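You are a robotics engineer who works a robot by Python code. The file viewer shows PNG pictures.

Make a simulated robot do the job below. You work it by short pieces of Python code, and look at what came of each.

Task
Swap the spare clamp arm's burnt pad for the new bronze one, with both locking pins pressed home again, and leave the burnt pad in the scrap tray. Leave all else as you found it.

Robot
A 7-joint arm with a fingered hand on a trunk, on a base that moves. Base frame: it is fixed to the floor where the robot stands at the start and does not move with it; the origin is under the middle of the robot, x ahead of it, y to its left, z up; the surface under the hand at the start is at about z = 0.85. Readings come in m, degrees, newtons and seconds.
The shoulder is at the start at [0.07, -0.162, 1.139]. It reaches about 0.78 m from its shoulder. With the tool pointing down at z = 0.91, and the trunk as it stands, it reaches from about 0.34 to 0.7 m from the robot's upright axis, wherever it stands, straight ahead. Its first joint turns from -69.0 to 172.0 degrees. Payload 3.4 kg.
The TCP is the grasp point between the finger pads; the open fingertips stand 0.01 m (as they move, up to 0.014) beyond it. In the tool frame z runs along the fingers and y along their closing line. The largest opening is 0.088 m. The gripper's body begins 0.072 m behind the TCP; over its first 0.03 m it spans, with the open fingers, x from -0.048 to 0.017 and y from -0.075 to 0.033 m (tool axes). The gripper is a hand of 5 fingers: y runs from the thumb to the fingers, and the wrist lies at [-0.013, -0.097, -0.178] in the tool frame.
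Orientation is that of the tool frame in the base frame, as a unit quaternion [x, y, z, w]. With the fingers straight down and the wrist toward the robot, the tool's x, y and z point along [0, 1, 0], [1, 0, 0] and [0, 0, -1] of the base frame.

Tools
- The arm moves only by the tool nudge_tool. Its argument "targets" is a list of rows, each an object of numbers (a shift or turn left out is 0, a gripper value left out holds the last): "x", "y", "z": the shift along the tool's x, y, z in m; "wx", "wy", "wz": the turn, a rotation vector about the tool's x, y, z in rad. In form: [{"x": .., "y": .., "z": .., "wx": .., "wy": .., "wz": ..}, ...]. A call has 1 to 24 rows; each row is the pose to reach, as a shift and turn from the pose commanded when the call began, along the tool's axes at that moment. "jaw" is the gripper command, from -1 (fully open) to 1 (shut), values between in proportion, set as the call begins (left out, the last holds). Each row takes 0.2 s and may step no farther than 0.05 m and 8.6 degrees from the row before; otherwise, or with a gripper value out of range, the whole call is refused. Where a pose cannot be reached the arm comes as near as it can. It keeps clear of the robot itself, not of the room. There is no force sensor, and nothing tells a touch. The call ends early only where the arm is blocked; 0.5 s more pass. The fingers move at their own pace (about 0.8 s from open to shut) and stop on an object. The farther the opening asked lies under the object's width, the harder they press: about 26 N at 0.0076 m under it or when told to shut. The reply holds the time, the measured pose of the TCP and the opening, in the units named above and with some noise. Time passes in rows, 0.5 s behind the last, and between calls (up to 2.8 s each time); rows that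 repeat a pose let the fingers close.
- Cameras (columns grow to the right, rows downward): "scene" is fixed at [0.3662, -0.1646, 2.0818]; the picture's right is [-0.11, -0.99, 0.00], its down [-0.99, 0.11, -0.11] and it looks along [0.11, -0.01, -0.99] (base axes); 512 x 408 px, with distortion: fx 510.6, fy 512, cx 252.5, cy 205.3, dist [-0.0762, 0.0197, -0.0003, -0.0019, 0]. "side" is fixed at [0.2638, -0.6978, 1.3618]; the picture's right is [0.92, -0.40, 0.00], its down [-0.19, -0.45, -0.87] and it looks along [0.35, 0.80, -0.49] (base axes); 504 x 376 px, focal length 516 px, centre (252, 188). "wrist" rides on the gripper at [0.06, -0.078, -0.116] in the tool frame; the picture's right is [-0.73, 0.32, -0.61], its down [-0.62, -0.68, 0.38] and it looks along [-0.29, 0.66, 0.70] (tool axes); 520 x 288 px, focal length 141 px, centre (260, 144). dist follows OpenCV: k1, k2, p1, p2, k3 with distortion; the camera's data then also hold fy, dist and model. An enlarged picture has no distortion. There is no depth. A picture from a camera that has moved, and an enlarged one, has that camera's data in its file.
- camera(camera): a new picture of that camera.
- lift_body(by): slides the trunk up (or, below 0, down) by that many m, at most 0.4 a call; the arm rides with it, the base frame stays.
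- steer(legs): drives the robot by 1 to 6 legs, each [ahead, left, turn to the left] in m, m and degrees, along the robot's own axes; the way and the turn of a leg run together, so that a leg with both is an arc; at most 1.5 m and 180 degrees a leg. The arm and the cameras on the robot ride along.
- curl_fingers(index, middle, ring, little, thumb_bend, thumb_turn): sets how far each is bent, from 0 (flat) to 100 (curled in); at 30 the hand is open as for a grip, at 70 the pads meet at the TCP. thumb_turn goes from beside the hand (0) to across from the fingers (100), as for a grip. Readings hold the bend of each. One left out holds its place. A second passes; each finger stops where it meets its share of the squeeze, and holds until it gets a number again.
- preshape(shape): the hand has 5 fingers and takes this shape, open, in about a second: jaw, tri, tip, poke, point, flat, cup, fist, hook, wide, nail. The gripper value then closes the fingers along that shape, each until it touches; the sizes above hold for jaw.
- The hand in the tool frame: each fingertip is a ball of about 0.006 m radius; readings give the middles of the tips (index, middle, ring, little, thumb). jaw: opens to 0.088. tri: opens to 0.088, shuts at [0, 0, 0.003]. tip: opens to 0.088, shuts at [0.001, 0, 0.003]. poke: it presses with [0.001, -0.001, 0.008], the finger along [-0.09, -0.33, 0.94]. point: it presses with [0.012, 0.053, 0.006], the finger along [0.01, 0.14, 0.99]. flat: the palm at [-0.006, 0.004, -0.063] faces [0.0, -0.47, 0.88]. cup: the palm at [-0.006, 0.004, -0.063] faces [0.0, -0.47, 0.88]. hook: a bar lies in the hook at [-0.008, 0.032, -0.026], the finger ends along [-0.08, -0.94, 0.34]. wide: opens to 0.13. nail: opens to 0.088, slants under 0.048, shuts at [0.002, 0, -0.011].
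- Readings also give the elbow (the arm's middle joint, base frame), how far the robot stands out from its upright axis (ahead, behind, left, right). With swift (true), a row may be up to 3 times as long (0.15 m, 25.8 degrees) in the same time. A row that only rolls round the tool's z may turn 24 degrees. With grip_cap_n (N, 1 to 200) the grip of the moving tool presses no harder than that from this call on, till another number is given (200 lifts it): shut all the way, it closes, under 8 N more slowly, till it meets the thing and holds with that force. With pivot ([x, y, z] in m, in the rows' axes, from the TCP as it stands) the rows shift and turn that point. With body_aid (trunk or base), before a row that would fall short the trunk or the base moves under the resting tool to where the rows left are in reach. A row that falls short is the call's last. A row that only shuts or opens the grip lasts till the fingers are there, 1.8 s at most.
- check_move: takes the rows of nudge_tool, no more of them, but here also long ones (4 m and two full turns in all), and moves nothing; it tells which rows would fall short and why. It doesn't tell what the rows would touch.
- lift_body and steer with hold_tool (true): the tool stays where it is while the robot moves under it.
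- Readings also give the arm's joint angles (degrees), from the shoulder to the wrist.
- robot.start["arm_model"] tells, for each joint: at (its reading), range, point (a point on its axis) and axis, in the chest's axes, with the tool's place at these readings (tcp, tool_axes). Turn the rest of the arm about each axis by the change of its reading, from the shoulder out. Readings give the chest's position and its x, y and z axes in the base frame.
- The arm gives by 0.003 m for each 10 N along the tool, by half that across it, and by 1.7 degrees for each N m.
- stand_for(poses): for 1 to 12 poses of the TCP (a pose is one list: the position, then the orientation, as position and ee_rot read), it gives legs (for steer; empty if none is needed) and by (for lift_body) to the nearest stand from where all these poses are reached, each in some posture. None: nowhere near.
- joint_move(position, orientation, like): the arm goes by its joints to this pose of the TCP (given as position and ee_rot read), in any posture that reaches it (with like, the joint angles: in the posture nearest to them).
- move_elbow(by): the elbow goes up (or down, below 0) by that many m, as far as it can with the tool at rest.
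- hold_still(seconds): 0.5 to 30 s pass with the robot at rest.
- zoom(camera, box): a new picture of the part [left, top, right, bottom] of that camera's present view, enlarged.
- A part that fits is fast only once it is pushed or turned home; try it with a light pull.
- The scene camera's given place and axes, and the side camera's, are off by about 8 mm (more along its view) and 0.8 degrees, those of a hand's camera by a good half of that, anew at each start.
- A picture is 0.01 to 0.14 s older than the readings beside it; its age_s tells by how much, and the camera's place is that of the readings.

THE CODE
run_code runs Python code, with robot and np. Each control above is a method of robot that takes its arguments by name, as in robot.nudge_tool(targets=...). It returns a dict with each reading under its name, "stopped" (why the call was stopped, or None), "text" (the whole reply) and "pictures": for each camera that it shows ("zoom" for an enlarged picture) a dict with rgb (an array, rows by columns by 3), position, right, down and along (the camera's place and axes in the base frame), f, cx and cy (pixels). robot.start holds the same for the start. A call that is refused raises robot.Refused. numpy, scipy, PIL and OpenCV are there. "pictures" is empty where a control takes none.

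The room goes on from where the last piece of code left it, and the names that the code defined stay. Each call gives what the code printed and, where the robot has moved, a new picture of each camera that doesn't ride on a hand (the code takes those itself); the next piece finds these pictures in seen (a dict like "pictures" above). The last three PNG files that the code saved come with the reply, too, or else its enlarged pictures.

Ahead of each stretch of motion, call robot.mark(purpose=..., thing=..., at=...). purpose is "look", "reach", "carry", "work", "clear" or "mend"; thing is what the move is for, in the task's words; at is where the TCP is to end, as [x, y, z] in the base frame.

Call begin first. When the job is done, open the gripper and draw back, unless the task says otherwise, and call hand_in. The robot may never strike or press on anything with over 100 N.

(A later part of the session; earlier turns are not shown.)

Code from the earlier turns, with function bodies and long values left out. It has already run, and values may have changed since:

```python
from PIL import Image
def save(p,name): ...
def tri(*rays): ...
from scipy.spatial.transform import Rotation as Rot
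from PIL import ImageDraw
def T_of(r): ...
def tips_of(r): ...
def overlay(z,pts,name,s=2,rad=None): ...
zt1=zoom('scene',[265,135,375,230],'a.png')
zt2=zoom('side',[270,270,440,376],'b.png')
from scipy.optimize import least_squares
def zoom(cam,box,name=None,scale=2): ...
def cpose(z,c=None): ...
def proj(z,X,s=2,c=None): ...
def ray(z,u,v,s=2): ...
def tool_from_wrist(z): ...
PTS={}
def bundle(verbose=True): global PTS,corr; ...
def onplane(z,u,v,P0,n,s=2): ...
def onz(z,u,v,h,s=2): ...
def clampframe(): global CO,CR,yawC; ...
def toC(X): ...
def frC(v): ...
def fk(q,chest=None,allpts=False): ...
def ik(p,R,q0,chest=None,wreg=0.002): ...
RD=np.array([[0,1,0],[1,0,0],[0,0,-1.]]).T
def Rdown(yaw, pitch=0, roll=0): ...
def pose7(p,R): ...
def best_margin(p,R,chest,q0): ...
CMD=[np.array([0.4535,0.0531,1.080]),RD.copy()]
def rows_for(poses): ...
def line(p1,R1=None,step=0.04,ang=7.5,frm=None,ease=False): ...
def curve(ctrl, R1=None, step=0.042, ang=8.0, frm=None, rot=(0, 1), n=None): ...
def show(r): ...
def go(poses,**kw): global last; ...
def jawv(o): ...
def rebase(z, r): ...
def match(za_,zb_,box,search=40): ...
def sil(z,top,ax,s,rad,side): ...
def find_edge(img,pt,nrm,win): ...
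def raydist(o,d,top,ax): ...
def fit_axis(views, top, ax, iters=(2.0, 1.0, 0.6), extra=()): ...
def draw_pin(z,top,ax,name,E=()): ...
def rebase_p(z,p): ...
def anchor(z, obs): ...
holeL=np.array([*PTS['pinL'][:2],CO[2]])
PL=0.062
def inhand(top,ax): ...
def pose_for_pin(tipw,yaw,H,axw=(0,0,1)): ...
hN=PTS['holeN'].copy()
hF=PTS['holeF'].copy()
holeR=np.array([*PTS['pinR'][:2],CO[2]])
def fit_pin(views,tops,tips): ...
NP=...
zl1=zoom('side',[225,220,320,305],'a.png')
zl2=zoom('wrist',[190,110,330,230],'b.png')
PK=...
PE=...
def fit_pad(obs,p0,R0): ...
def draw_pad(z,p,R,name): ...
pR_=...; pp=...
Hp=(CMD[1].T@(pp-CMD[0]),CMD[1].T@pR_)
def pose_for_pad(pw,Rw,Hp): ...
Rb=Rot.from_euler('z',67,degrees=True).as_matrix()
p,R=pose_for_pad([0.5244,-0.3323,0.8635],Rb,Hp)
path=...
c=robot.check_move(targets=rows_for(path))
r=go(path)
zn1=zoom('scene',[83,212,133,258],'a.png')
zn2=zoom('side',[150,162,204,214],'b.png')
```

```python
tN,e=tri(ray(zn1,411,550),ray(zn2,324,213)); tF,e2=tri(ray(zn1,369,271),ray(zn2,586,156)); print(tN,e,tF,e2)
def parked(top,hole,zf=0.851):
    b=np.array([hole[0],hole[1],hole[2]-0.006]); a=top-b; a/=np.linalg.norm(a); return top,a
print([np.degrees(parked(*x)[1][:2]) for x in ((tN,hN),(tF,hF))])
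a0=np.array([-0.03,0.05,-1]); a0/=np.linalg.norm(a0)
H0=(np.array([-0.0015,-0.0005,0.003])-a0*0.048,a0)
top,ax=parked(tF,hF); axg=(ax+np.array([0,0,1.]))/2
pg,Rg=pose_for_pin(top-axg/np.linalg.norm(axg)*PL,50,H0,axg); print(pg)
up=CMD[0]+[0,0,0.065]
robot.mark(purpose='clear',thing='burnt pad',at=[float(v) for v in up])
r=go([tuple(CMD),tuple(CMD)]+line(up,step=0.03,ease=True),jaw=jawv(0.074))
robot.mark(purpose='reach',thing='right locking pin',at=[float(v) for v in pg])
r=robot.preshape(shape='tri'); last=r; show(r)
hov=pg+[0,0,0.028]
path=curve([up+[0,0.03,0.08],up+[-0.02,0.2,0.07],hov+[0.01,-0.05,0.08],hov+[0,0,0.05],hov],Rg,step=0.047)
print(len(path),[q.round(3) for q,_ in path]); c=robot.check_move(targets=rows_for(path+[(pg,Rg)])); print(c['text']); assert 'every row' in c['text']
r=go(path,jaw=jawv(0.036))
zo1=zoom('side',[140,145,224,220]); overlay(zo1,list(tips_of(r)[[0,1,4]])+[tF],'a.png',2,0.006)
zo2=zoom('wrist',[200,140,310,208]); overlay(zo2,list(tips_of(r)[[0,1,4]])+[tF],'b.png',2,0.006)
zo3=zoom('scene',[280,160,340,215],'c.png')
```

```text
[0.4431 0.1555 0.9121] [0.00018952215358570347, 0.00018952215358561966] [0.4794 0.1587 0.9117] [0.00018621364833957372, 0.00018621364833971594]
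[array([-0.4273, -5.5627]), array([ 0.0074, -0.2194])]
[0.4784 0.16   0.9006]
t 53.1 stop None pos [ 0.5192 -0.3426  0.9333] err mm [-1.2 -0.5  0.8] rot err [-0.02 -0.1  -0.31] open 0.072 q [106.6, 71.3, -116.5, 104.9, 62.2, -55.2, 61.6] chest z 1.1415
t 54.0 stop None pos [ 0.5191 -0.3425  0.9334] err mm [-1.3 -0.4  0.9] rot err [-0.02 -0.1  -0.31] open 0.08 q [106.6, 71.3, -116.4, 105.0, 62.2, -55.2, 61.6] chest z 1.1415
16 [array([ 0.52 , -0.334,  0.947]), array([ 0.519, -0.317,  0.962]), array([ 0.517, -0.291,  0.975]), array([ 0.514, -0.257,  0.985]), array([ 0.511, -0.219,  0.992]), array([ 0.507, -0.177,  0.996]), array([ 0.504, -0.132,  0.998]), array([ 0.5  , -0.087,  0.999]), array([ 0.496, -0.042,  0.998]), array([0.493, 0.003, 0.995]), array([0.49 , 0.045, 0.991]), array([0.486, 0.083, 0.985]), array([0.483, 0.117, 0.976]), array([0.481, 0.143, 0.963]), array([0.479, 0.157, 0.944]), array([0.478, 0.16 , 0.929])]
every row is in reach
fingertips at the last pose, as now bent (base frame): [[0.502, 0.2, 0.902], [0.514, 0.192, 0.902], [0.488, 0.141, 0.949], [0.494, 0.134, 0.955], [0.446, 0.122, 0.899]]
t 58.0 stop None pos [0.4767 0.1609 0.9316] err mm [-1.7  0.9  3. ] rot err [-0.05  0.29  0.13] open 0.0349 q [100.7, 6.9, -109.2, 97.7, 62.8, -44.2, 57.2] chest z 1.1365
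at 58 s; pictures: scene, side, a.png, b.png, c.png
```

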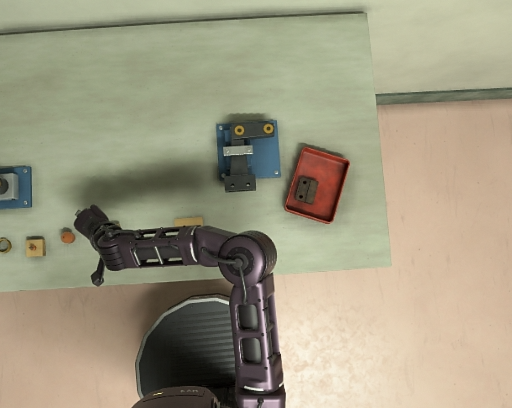

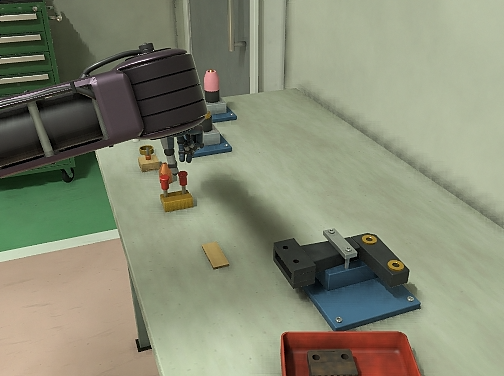

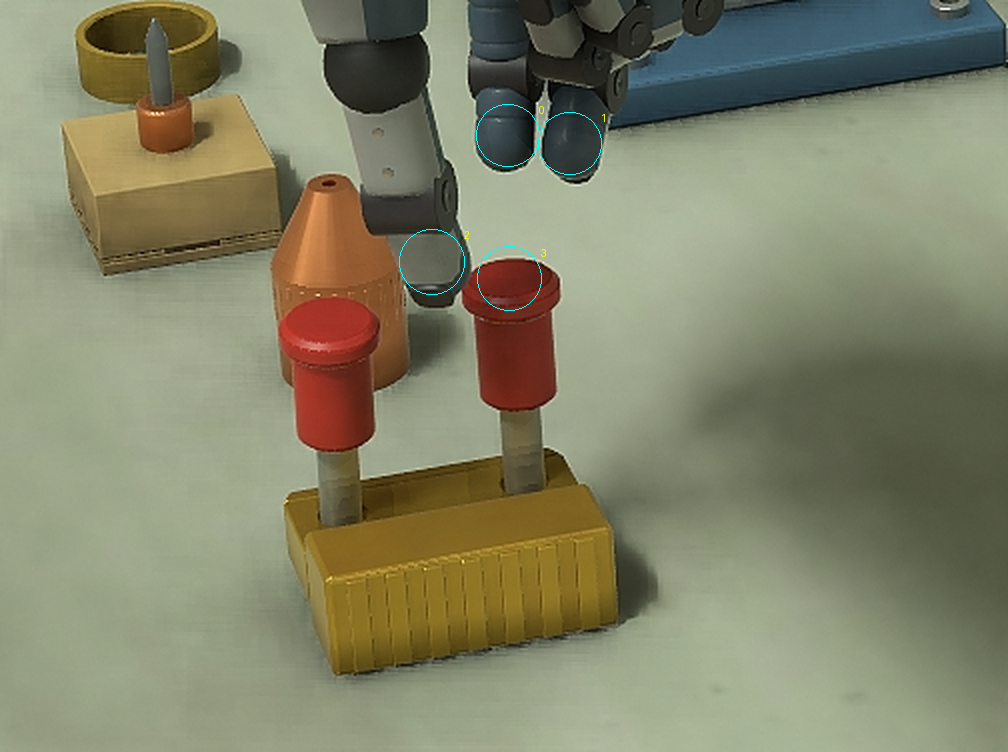

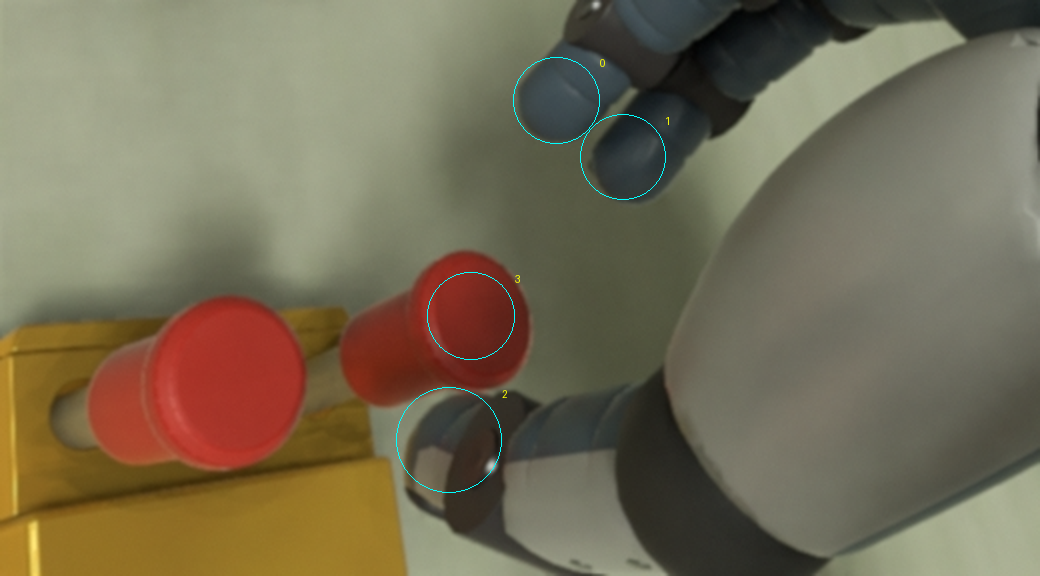

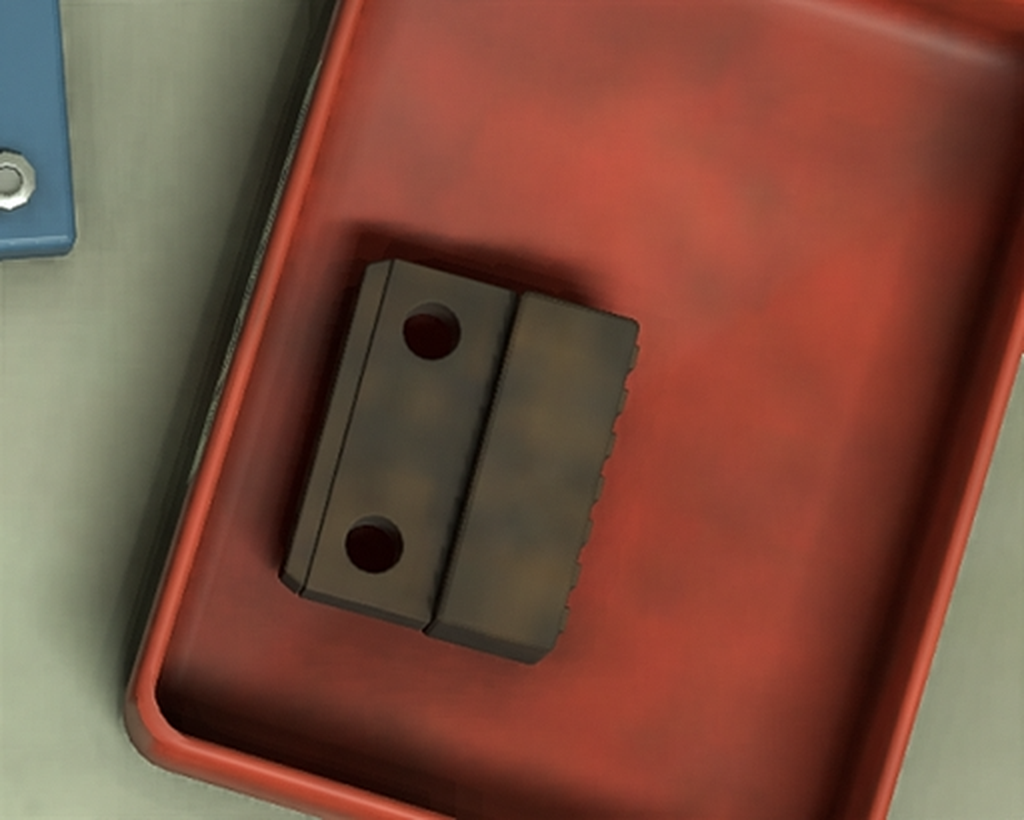

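```python
zp0=zoom('side',[296,330,368,376],'c.png')
pg2=pg+[0.0008,-0.0004,-0.0005]
r=go(line(pg2,step=0.016,ease=True))
r=go([tuple(CMD)],jaw=1,grip_cap_n=10); print(r['fingertips'],r['bend'])
g=CMD[0].copy()
robot.mark(purpose='carry',thing='right locking pin',at=[0.512,-0.313,0.905])
r=go([(g+[0,0,dz],CMD[1]) for dz in (0.004,0.011,0.02,0.03)]); print(r['fingertips'],r['bend'])
zp1=zoom('side',[140,145,224,220],'a.png')
zp2=zoom('wrist',[200,140,310,208],'b.png')
print(proj(zp1,hN),proj(zp1,hF),proj(zp2,hN),proj(zp2,hF))
```

```text
t 59.0 stop None pos [0.4786 0.161  0.9016] err mm [-0.6  1.4  1.5] rot err [-0.05  0.29  0.13] open 0.0349 q [96.9, 6.4, -110.4, 96.5, 58.3, -43.4, 58.6] chest z 1.1365
t 60.6 stop None pos [0.4787 0.1599 0.902 ] err mm [-0.5  0.3  1.9] rot err [-0.05  0.29  0.13] open 0.0058 q [96.8, 6.5, -110.4, 96.4, 58.3, -43.3, 58.4] chest z 1.1365
[[0.0075, 0.0094, 0.0033], [-0.0067, 0.0113, 0.0031], [-0.0218, -0.0058, -0.0473], [-0.0307, -0.0071, -0.0528], [0.0004, -0.0097, 0.003]] [67.0, 65.0, 95.0, 97.0, 68.0, 100.0]
t 61.9 stop None pos [0.4783 0.1592 0.9324] err mm [-0.9 -0.4  2.3] rot err [-0.05  0.29  0.13] open 0.0049 q [100.2, 7.0, -109.0, 97.4, 62.7, -44.2, 56.7] chest z 1.1402
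[[0.0072, 0.008, 0.0034], [-0.0079, 0.0112, 0.0034], [-0.0217, -0.0051, -0.0539], [-0.0317, -0.0055, -0.0595], [-0.0001, -0.0087, 0.003]] [69.0, 65.0, 100.0, 100.0, 69.0, 100.0]
[342.5235 513.5742] [524.2283 481.7571] [ 62.085  413.4024] [291.4742 388.6751]
at 62 s; pictures: scene, side, c.png, a.png, b.png
```

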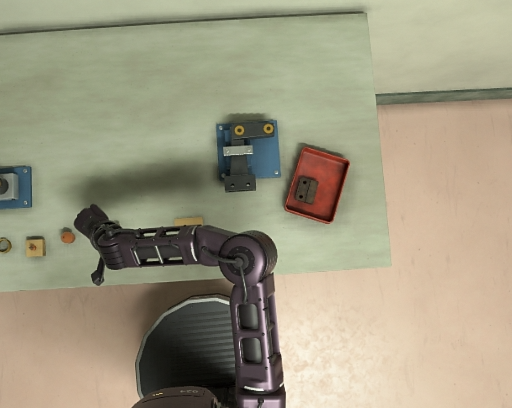

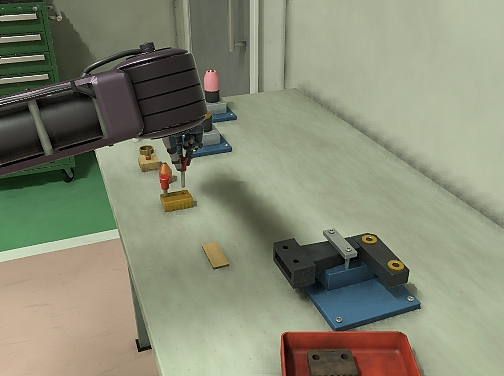

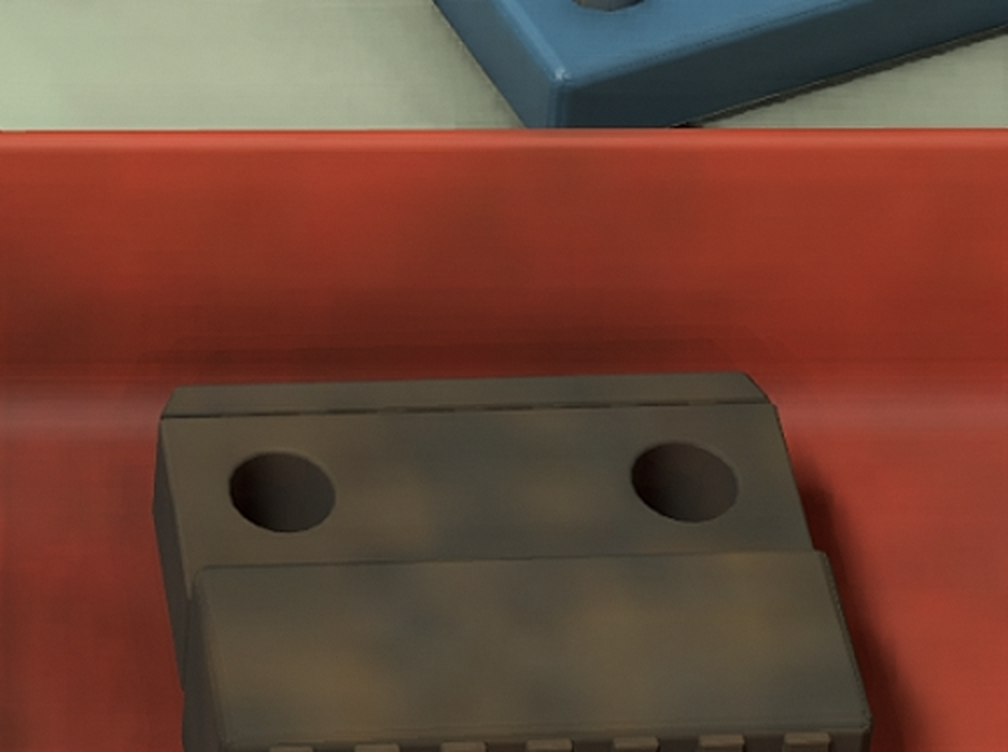

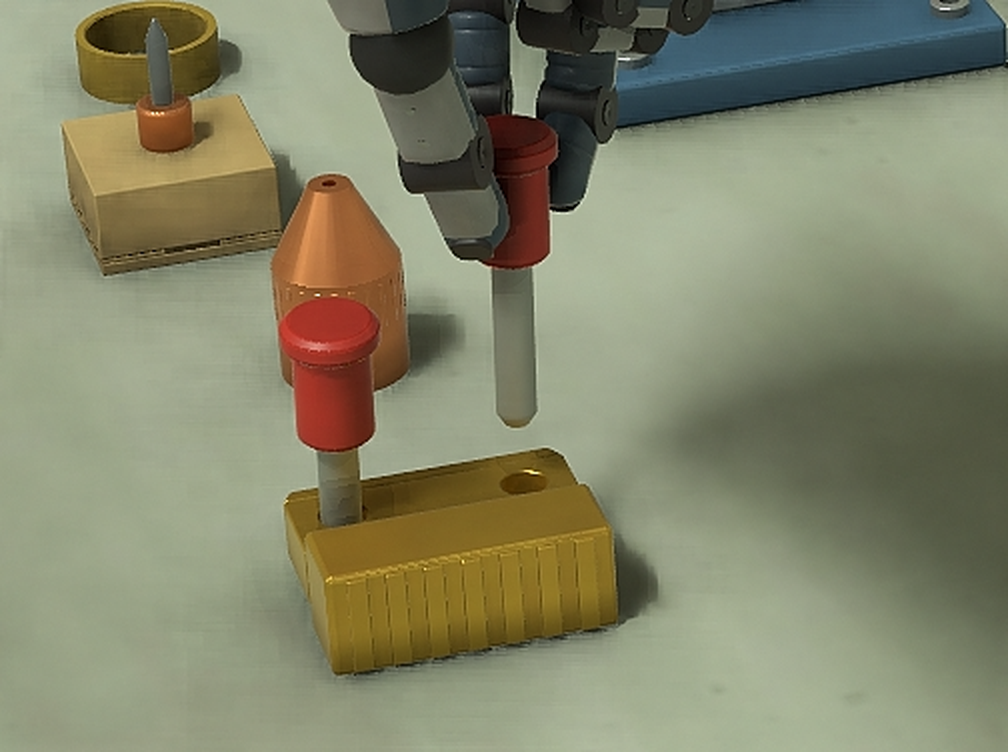

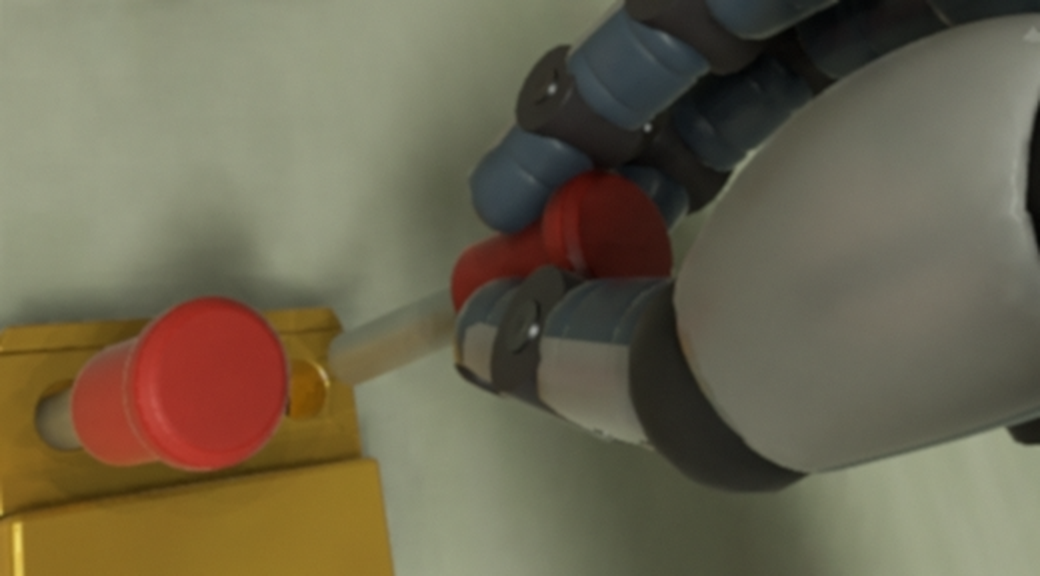

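```python
bN,e=tri(ray(zo3,374,545),ray(zp0,282,491)); bF,e2=tri(ray(zo3,432,331),ray(zp0,685,481)); print(bN,e,bF,e2,np.linalg.norm(bN-bF))
anchor(zp2,[(hN,68,415),(hF,301,389),(NP['tNE'],342,328),(NP['bNE'],378,460)])
V=[(zp1,[(.032,.056,.004,(-1,1))]),(zp2,[(.040,.056,.004,(-1,1))])]
top,ax,E=fit_pin(V,[(zp1,512,134),(zp2,625,230)],[(zp1,517,423),(zp2,339,362)])
H=inhand(top,ax); print(H); assert 0.047<H[0][2]<0.055
p,R=pose_for_pin(bN+[0,0,0.010],15,H)
path=curve([CMD[0]+[0.0,-0.01,0.08],CMD[0]+[0,-0.2,0.08],p+[-0.02,0.1,0.11],p+[0,0,0.09],p],R,step=0.046)
print(len(path),[q.round(3) for q,_ in path]); c=robot.check_move(targets=rows_for(path+[(p-[0,0,.025],R)])); print(c['text']); assert 'every row' in c['text']
r=go(path); print(r['fingertips'])
zq1_=zoom('side',[280,296,376,376],'a.png')
zq2_=zoom('wrist',[200,140,310,208],'b.png')
print(proj(zq1_,bN),proj(zq1_,bF),proj(zq2_,bN),proj(zq2_,bF))
```

```text
[ 0.5113 -0.3124  0.8702] [5.25953711874027e-06, 5.259537118744185e-06] [ 0.5449 -0.3254  0.8702] [4.884804244444051e-05, 4.884804244410338e-05] 0.036013044775705154
anchor [-0.2464  0.4396 -1.8939] [ 0.6 -0.7 -0.9 -0.1  1.2  1.1 -1.1 -0.1 -0.2  0.3 -1.3]
tri [0.483  0.1621 0.9405] [0.4793 0.1603 0.8795] 61.1 [0.36 0.14]
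top [0.4815 0.1606 0.9405] tilt xy deg [2.29 0.49] tip [0.479  0.1601 0.8785] med res mm 0.068
axial 0.5539865662221448 0.984819660762061
 top [0.4816 0.1606 0.9412] tip [0.4791 0.1601 0.8793]
(array([ 0.0019, -0.0023,  0.0508]), array([-0.0537,  0.0834, -0.9951]))
16 [array([0.479, 0.155, 0.945]), array([0.479, 0.14 , 0.962]), array([0.48 , 0.114, 0.977]), array([0.48 , 0.082, 0.989]), array([0.481, 0.044, 0.998]), array([0.482, 0.003, 1.006]), array([ 0.484, -0.04 ,  1.011]), array([ 0.487, -0.085,  1.015]), array([ 0.489, -0.13 ,  1.017]), array([ 0.493, -0.173,  1.017]), array([ 0.497, -0.215,  1.013]), array([ 0.501, -0.252,  1.004]), array([ 0.505, -0.283,  0.99 ]), array([ 0.508, -0.303,  0.968]), array([ 0.509, -0.311,  0.947]), array([ 0.509, -0.312,  0.931])]
every row is in reach
fingertips at the last pose, as now bent (base frame): [[0.514, -0.303, 0.905], [0.521, -0.317, 0.905], [0.504, -0.332, 0.962], [0.506, -0.342, 0.967], [0.5, -0.315, 0.904]]
t 65.7 stop None pos [ 0.5083 -0.311   0.9324] err mm [-1.   1.1  1.4] rot err [ 0.17 -0.02 -0.18] open 0.0 q [108.8, 75.5, -120.3, 109.5, 67.6, -39.4, 29.6] chest z 1.1428
[[0.0074, 0.004, 0.0028], [-0.0074, 0.0026, 0.0024], [-0.0204, -0.0044, -0.0548], [-0.0304, -0.0048, -0.0586], [-0.0002, -0.0007, 0.002]]
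[392.4222 576.599 ] [663.3409 569.8539] [299.4253 367.2055] [455.2552 295.7377]
at 66 s; pictures: scene, side, a.png, b.png
```

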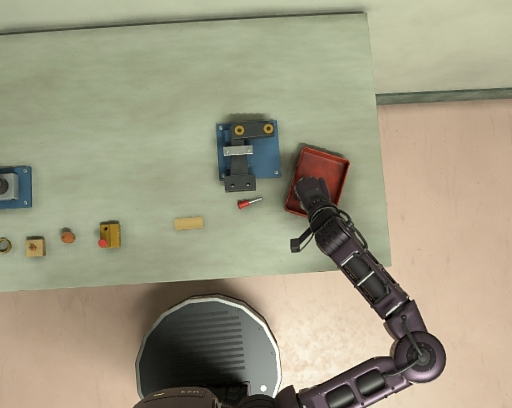

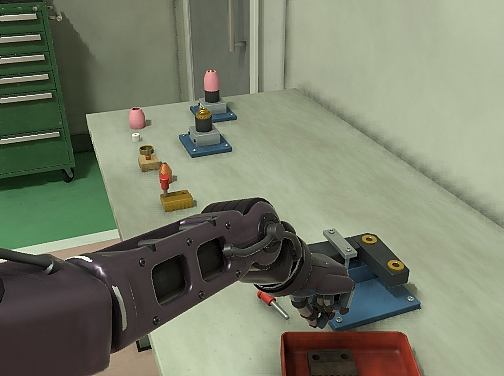

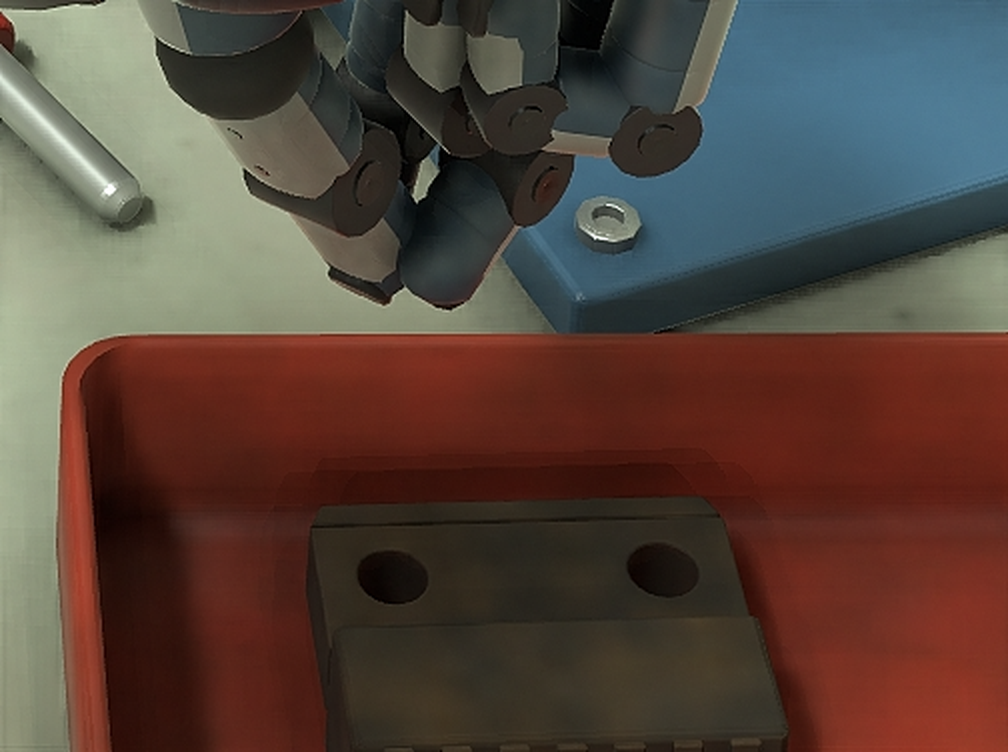

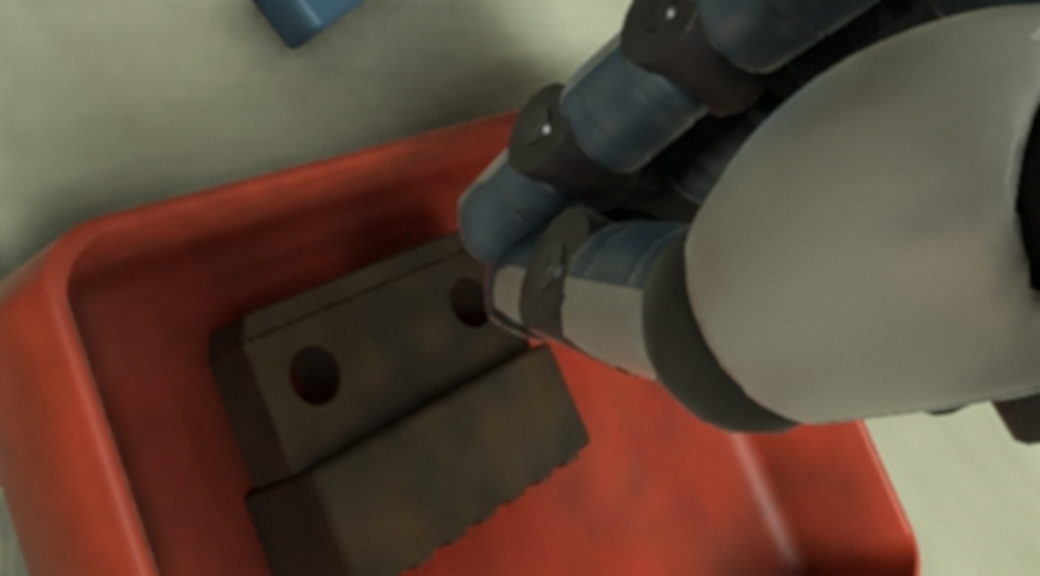

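```python
zr1=zoom('scene',[215,172,285,228],'a.png')
zr2=zoom('side',[240,275,310,330],'b.png')
zr3=zoom('wrist',[60,20,260,200],'c.png')
```

```text
at 66 s; pictures: a.png, b.png, c.png
```

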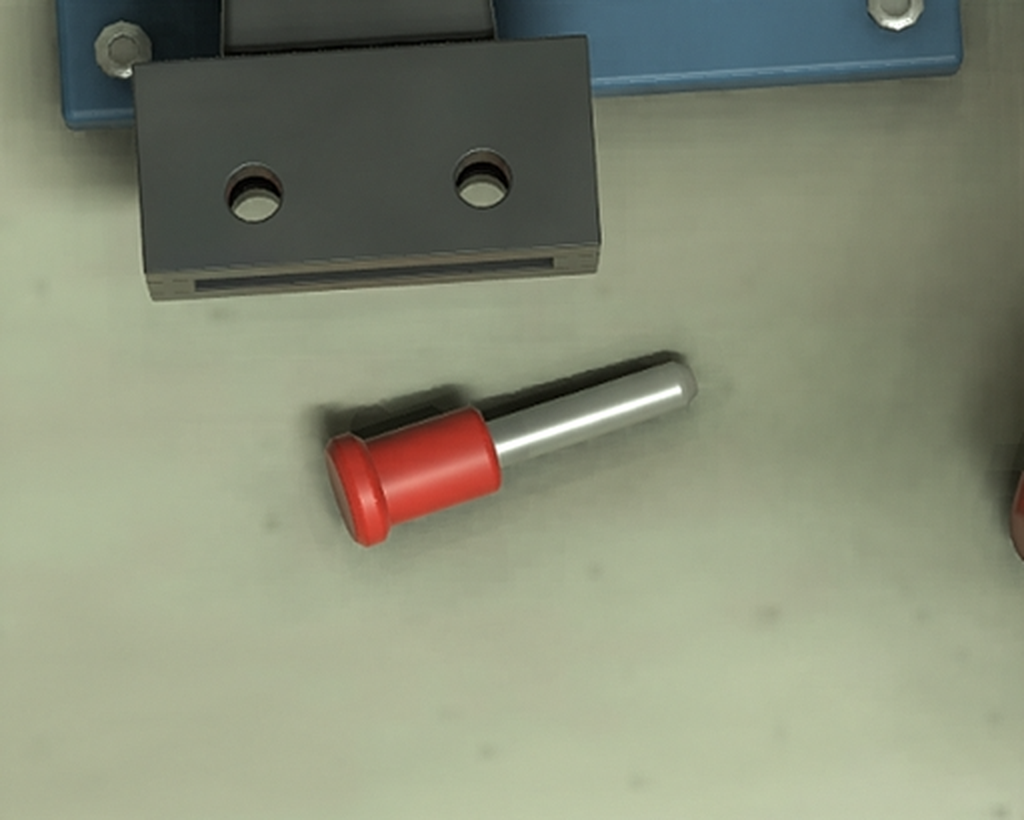

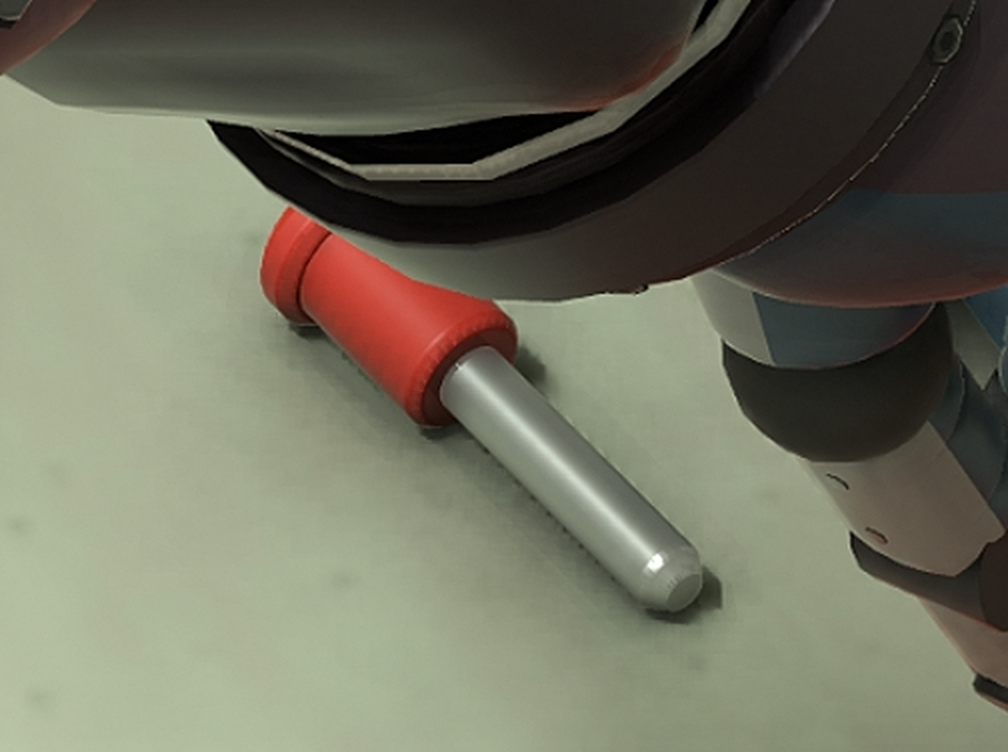

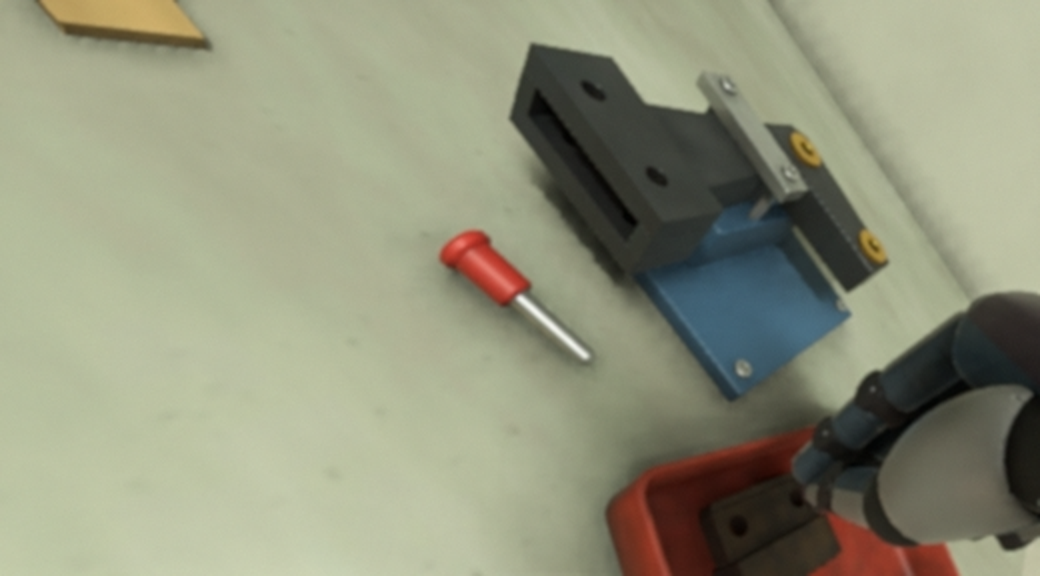

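```python
tipL,e=tri(ray(zr1,696,381),ray(zr2,684,592)); print(tipL,e)
kb,e=tri(ray(zr1,487,448),ray(zr2,474,376)); print(kb,e)
capL=onz(zr1,340,493,0.8595); print(capL,np.linalg.norm(capL-tipL)); d=tipL-capL; print(np.degrees(np.arctan2(d[1],d[0])),toC(capL),toC(tipL))
print('holes',toC(onz(zr1,254,192,CO[2])),toC(onz(zr1,483,178,CO[2])),'slot',[toC(onplane(zr1,*uv,CO,CR[:,0])).round(1) for uv in ((196,281),(553,259))])
qn=np.array(last['joint angles']); CH=(np.array(last['chest position']),np.array(last['chest axes']).T)
print('lengthwise')
for roll in (0,10):
  for p in ([.511,-.2,.86],[.44,-.2,.86]):
    q,e,m=best_margin(np.array(p),Rdown(-79,0,roll),CH,np.array([116,11,-146,87,105,-77,150.])); print(roll,p,q.round(0),round(e,1),round(m))
print('pick')
for yaw in (10,30,50):
  for roll in (0,-15,-25,-35):
    q,e,m=best_margin(np.array([.44,-.18,.86]),Rdown(yaw,0,roll),CH,np.array([107,52,-118,111,53,-56,76.])); print(yaw,roll,q.round(0),round(e,1),round(m))
print('insert')
for yaw in (-60,-30,0,20):
  for roll in (65,75,90):
    q,e,m=best_margin(np.array([.5447,-.1886,.96]),Rdown(yaw,0,roll),CH,np.array([70,60,-80,111,0,-20,76.])); P=fk(q,CH,True)[2]; print(yaw,roll,q.round(0),round(e,1),round(m),'elbow',P[3].round(2),'wrist',P[5].round(2))
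```

```text
[ 0.5183 -0.2216  0.8539] [1.393621840554175e-05, 1.3936218405583055e-05]
[ 0.5105 -0.1862  0.8568] [0.0003785376022517799, 0.0003785376022515661]
[ 0.5047 -0.1613  0.8595] 0.062015535132309514
-77.24891673554285 [-29.4707   8.0967 -62.9632] [-14.0404 -51.7114 -68.5152]
holes [11.7312 18.051   0.    ] [ 11.6756 -17.8228   0.    ] slot [array([ -0. ,  28.3, -12.3]), array([  0. , -28.2, -12.8])]
lengthwise
0 [0.511, -0.2, 0.86] [ 108.   21. -142.   95.   84.  -76.  150.] 0.0 5
0 [0.44, -0.2, 0.86] [ 112.   25. -144.  114.   80.  -78.  164.] 0.0 3
10 [0.511, -0.2, 0.86] [ 108.   25. -140.  104.   72.  -76.  163.] 0.0 5
10 [0.44, -0.2, 0.86] [ 110.   31. -140.  120.   68.  -81.  172.] 11.8 0
pick
10 0 [  90.   63. -115.  129.   36.  -56.   76.] 0.0 15
10 -15 [ 101.   50. -131.  131.   31.  -70.   87.] 0.0 11
10 -25 [ 106.   38. -140.  131.   31.  -77.   94.] 0.0 4
10 -35 [ 109.   25. -147.  130.   36.  -81.  100.] 4.0 0
30 0 [  82.   68. -104.  124.   50.  -44.   42.] 0.0 20
30 -15 [  90.   62. -116.  131.   31.  -57.   56.] 0.0 13
30 -25 [  95.   55. -126.  134.   21.  -67.   64.] 0.0 10
30 -35 [ 100.   45. -137.  135.   15.  -78.   73.] 0.0 3
50 0 [  80.   68. -101.  117.   77.  -37.    1.] 0.0 27
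50 -15 [  81.   68. -104.  127.   45.  -43.   22.] 0.0 17
50 -25 [  81.   67. -107.  132.   27.  -50.   32.] 0.0 12
50 -35 [  81.   64. -113.  135.   11.  -59.   38.] 0.0 9
insert
-60 65 [ 12.   1.   5. 127.  -4. -69.  78.] 0.0 12 elbow [ 0.16 -0.17  0.85] wrist [ 0.35 -0.19  1.02]
-60 75 [  6.  17.  -5. 126.  -8. -56. 105.] 0.0 18 elbow [ 0.13 -0.25  0.85] wrist [ 0.34 -0.19  0.99]
-60 90 [  2.  18.  -7. 120. -22. -36. 127.] 0.0 24 elbow [ 0.11 -0.25  0.85] wrist [ 0.34 -0.19  0.95]
-30 65 [ 29.  65. -41. 116.  26. -30. 118.] 0.0 28 elbow [ 0.16 -0.43  1.02] wrist [ 0.38 -0.28  1.02]
-30 75 [ 17.  59. -28. 114.  23. -21. 119.] 0.0 30 elbow [ 0.14 -0.42  0.99] wrist [ 0.37 -0.29  0.99]
-30 90 [  7.  46. -15. 108.  44.  -9.  93.] 0.0 36 elbow [ 0.12 -0.38  0.93] wrist [ 0.37 -0.29  0.95]
0 65 [  93.   65. -119.   91.   11.   23.  144.] 0.0 28 elbow [ 0.22 -0.43  1.14] wrist [ 0.45 -0.35  1.02]
0 75 [  83.   65. -110.   87.   22.   31.  137.] 0.0 35 elbow [ 0.22 -0.43  1.11] wrist [ 0.45 -0.36  0.99]
0 90 [ 68.  62. -98.  81.  31.  42. 134.] 0.0 38 elbow [ 0.22 -0.42  1.07] wrist [ 0.45 -0.37  0.95]
20 65 [  90.   54. -118.   68.    4.   54.  147.] 0.0 25 elbow [ 0.27 -0.4   1.13] wrist [ 0.51 -0.38  1.02]
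20 75 [  83.   52. -113.   62.   11.   62.  147.] 0.0 19 elbow [ 0.28 -0.39  1.11] wrist [ 0.51 -0.39  0.99]
20 90 [ 68.  49. -95.  53.  10.  71. 153.] 0.0 10 elbow [ 0.28 -0.38  1.06] wrist [ 0.51 -0.39  0.95]
at 66 s; pictures: none, as the robot has not moved
```

```python
u=(tipL-capL)*[1,1,0]; u/=np.linalg.norm(u); yawL=np.degrees(np.arctan2(u[1],u[0]))
pc=capL+u*0.0298; pc[2]=0.8590
Rl=Rdown(yawL); hov=pc+[0.0008,0,0.022]
path=curve([CMD[0]+[0,0.01,0.06],hov+[-0.02,-0.03,0.12],hov+[-0.005,0,0.10],hov],Rl,rot=(0.03,0.68),ang=8.4)
print(len(path),[(q.round(3),round(Rot.from_matrix(R@RD.T).as_euler('ZYX',degrees=True)[0])) for q,R in path])
pe=np.array([0.440,-0.185,pc[2]]); Re=Rdown(yawL+10)
c=robot.check_move(targets=rows_for(path[:22]+[(pc,Rl),(pe,Re)])); print(c['text']); assert 'every row' in c['text'] and len(path)<=24
robot.mark(purpose='mend',thing='fallen locking pin',at=[float(v) for v in pc])
r=go(path,jaw=jawv(0.074)); print(r['fingertips'],r['bend'])
zs_1=zoom('side',[225,245,320,335]); overlay(zs_1,list(tips_of(r)[[0,1,4]])+[capL,tipL],'a.png',2,0.006)
zs_2=zoom('wrist',[190,110,330,230]); overlay(zs_2,list(tips_of(r)[[0,1,4]])+[capL,tipL],'b.png',2,0.006)
```

```text
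23 [(array([ 0.509, -0.311,  0.935]), 15), (array([ 0.509, -0.31 ,  0.941]), 13), (array([ 0.509, -0.307,  0.947]), 9), (array([ 0.508, -0.303,  0.954]), 3), (array([ 0.507, -0.297,  0.961]), -3), (array([ 0.506, -0.29 ,  0.968]), -9), (array([ 0.505, -0.281,  0.974]), -16), (array([ 0.504, -0.27 ,  0.979]), -24), (array([ 0.503, -0.258,  0.982]), -32), (array([ 0.503, -0.246,  0.983]), -40), (array([ 0.502, -0.233,  0.981]), -48), (array([ 0.503, -0.222,  0.976]), -56), (array([ 0.504, -0.212,  0.968]), -64), (array([ 0.505, -0.205,  0.958]), -72), (array([ 0.506, -0.199,  0.947]), -77), (array([ 0.508, -0.196,  0.936]), -77), (array([ 0.509, -0.194,  0.925]), -77), (array([ 0.51 , -0.192,  0.915]), -77), (array([ 0.511, -0.191,  0.906]), -77), (array([ 0.511, -0.191,  0.898]), -77), (array([ 0.512, -0.191,  0.891]), -77), (array([ 0.512, -0.19 ,  0.885]), -77), (array([ 0.512, -0.19 ,  0.881]), -77)]
every row is in reach
fingertips at the last pose, as now bent (base frame): [[0.447, -0.185, 0.857], [0.434, -0.19, 0.858], [0.418, -0.189, 0.915], [0.409, -0.192, 0.919], [0.439, -0.184, 0.858]]
t 70.7 stop None pos [ 0.5112 -0.1907  0.8829] err mm [-0.9 -0.3  1.9] rot err [-0.01  0.11 -0.12] open 0.0743 q [113.7, 18.9, -144.0, 97.6, 87.9, -74.5, 148.7] chest z 1.1402
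[[0.0077, 0.0434, 0.0031], [-0.0076, 0.0429, 0.0029], [-0.021, -0.0057, -0.0462], [-0.0309, -0.0063, -0.0533], [0.0004, -0.0442, 0.0028]] [36.0, 37.0, 95.0, 97.0, 36.0, 98.0]
at 71 s; pictures: scene, side, a.png, b.png
```

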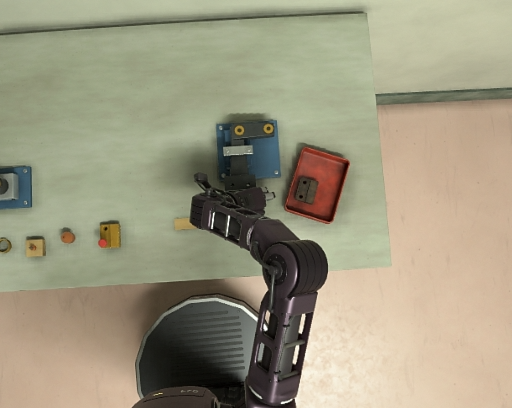

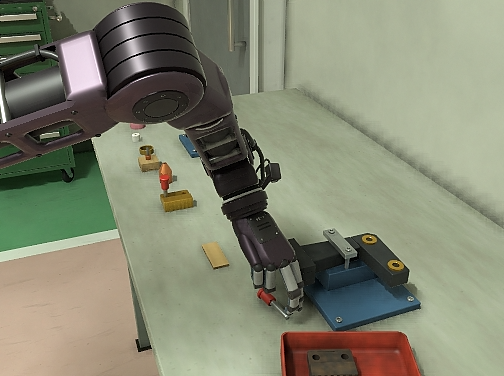

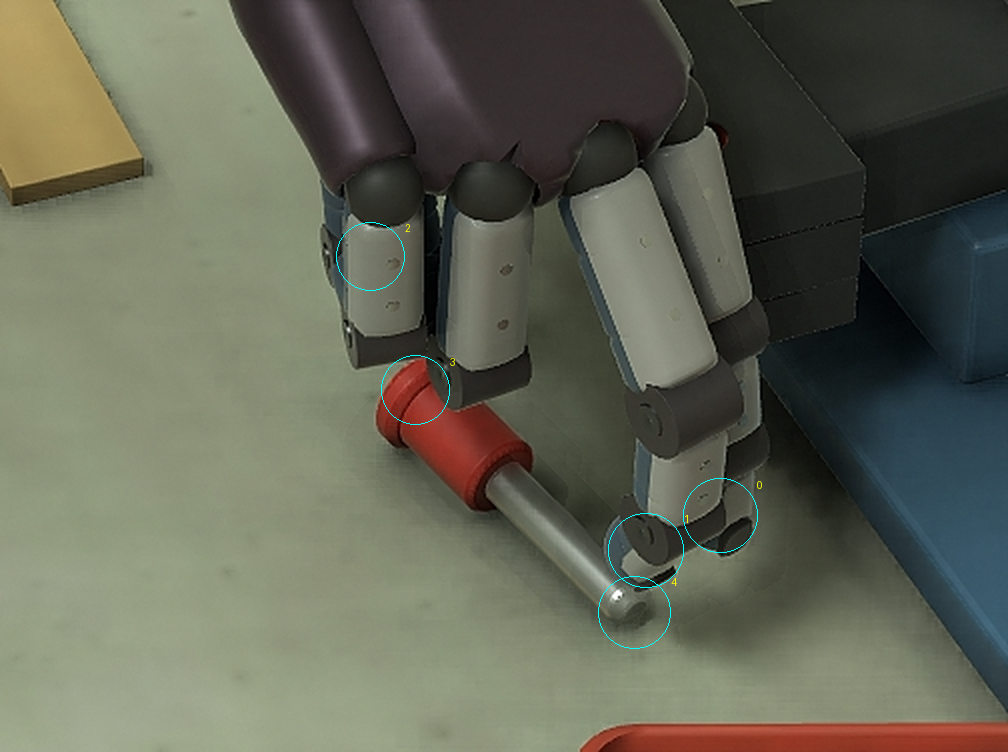

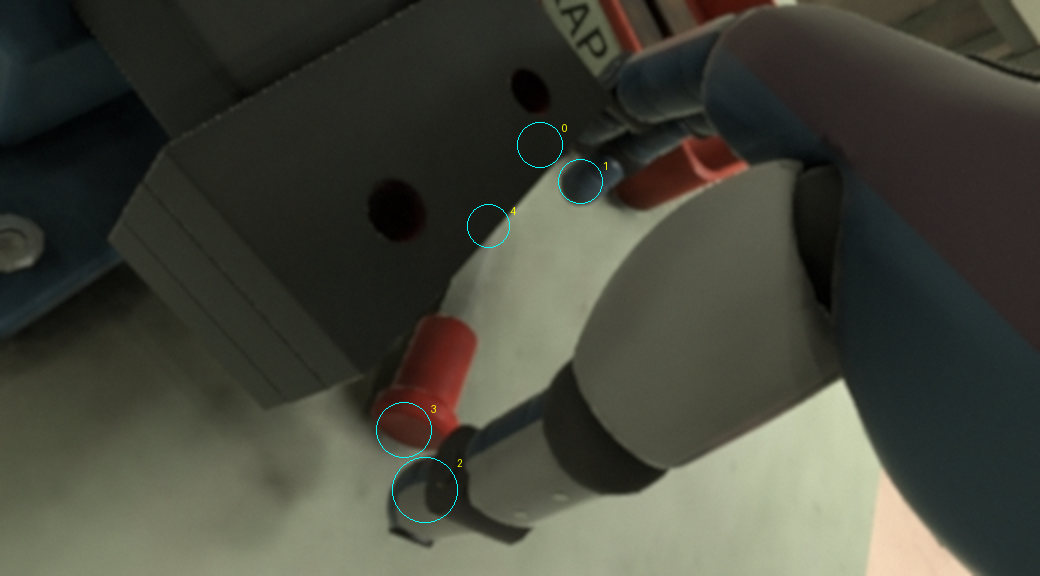

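```python
p0=pc+[0.0008,0.0002,-0.0004]
r=go(line(p0,step=0.012,ease=True))
r=go([tuple(CMD)],jaw=jawv(0.053),grip_cap_n=5); print(r['fingertips'],r['bend'])
zs_1=zoom('side',[225,255,320,335]); overlay(zs_1,list(tips_of(r)[[0,1,4]])+[capL,tipL],'a.png',2,0.006)
zs_2=zoom('wrist',[190,110,330,230],'b.png')
```

```text
t 71.6 stop None pos [ 0.5107 -0.1895  0.8604] err mm [-1.4  0.7  1.8] rot err [ 0.1   0.13 -0.12] open 0.0743 q [110.4, 18.3, -144.3, 96.3, 86.0, -73.4, 150.3] chest z 1.1402
t 73.3 stop None pos [ 0.5107 -0.1894  0.8608] err mm [-1.4  0.8  2.2] rot err [-0.01  0.11 -0.12] open 0.0532 q [110.5, 18.3, -144.3, 96.3, 86.0, -73.4, 150.4] chest z 1.1402
[[0.0078, 0.0339, 0.0041], [-0.008, 0.0282, 0.0043], [-0.0211, -0.007, -0.0498], [-0.0299, -0.0078, -0.0555], [0.0004, -0.0326, 0.0037]] [44.0, 49.0, 98.0, 99.0, 45.0, 100.0]
at 73 s; pictures: scene, side, a.png, b.png
```

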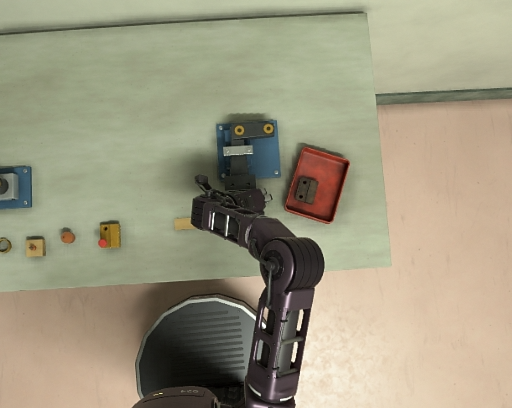

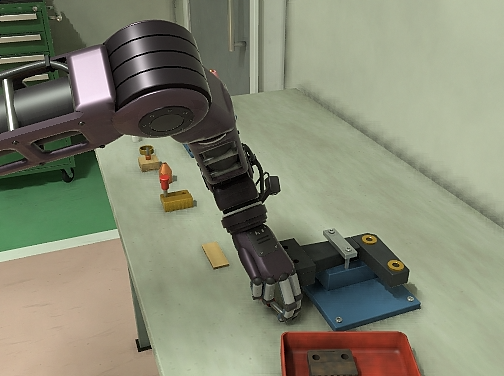

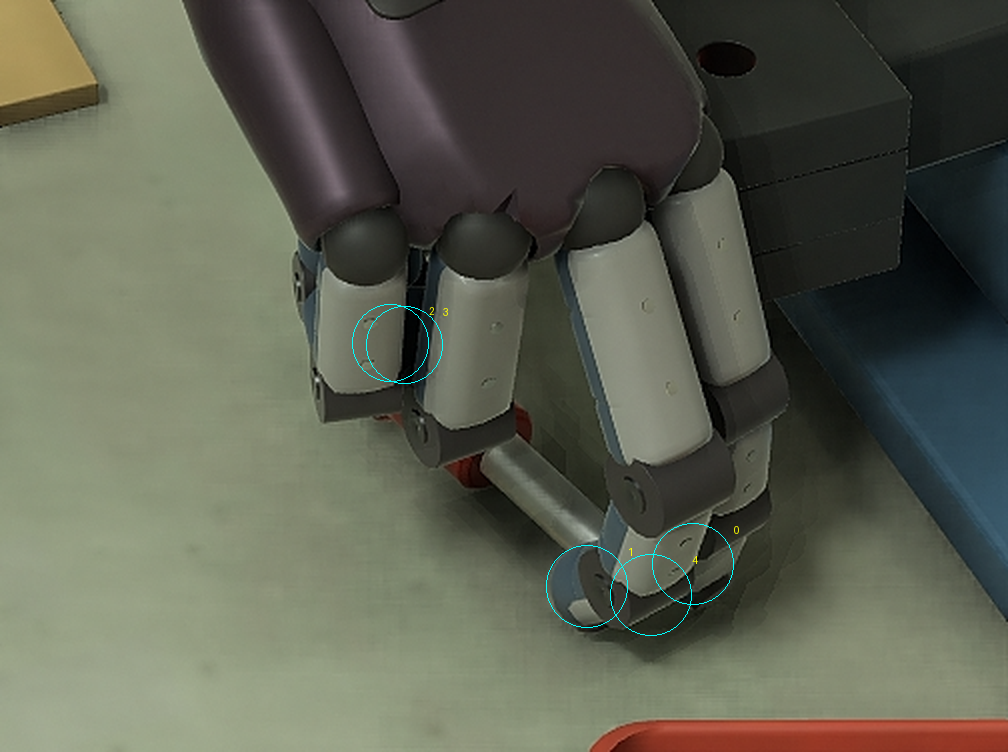

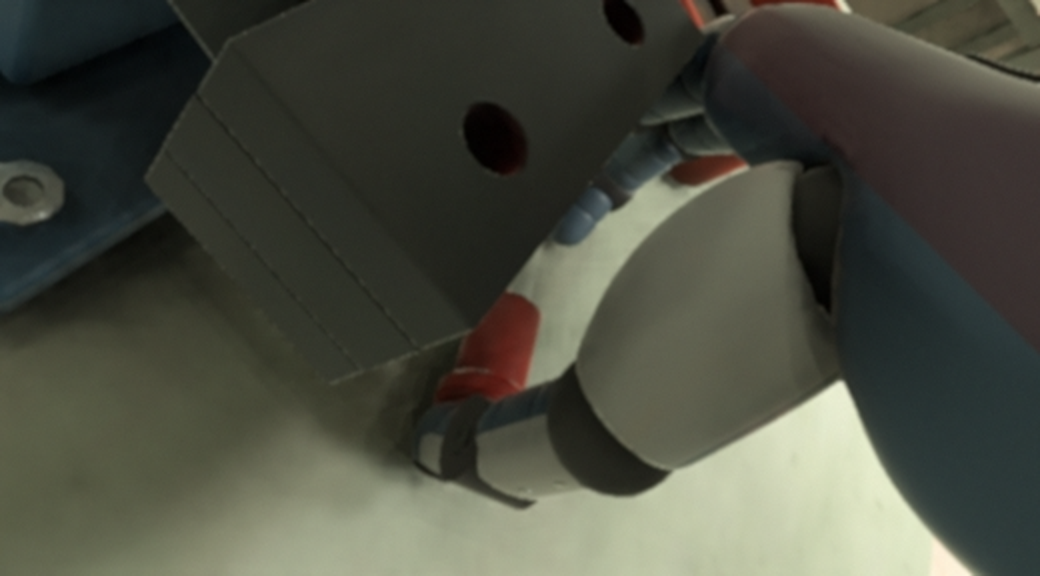

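```python
pe=np.array([0.441,-0.185,CMD[0][2]+0.0005])
robot.mark(purpose='mend',thing='fallen locking pin',at=[float(v) for v in pe])
r=go(line(pe,Re,step=0.012,ease=True)); print(r['fingertips'],r['bend'])
zs_1=zoom('side',[175,265,285,350],'a.png')
zs_2=zoom('wrist',[190,110,330,230],'b.png')
```

```text
t 75.5 stop None pos [ 0.4393 -0.1855  0.8622] err mm [-1.7 -0.5  3.1] rot err [ 0.27 -0.18 -0.02] open 0.0527 q [115.8, 21.2, -147.2, 119.4, 74.5, -72.6, 162.3] chest z 1.137
[[0.0078, 0.0327, 0.003], [-0.008, 0.0282, 0.0043], [-0.0215, -0.0045, -0.0478], [-0.0315, -0.007, -0.0534], [0.0004, -0.0326, 0.0037]] [45.0, 49.0, 96.0, 97.0, 44.0, 99.0]
at 76 s; pictures: scene, side, a.png, b.png
```

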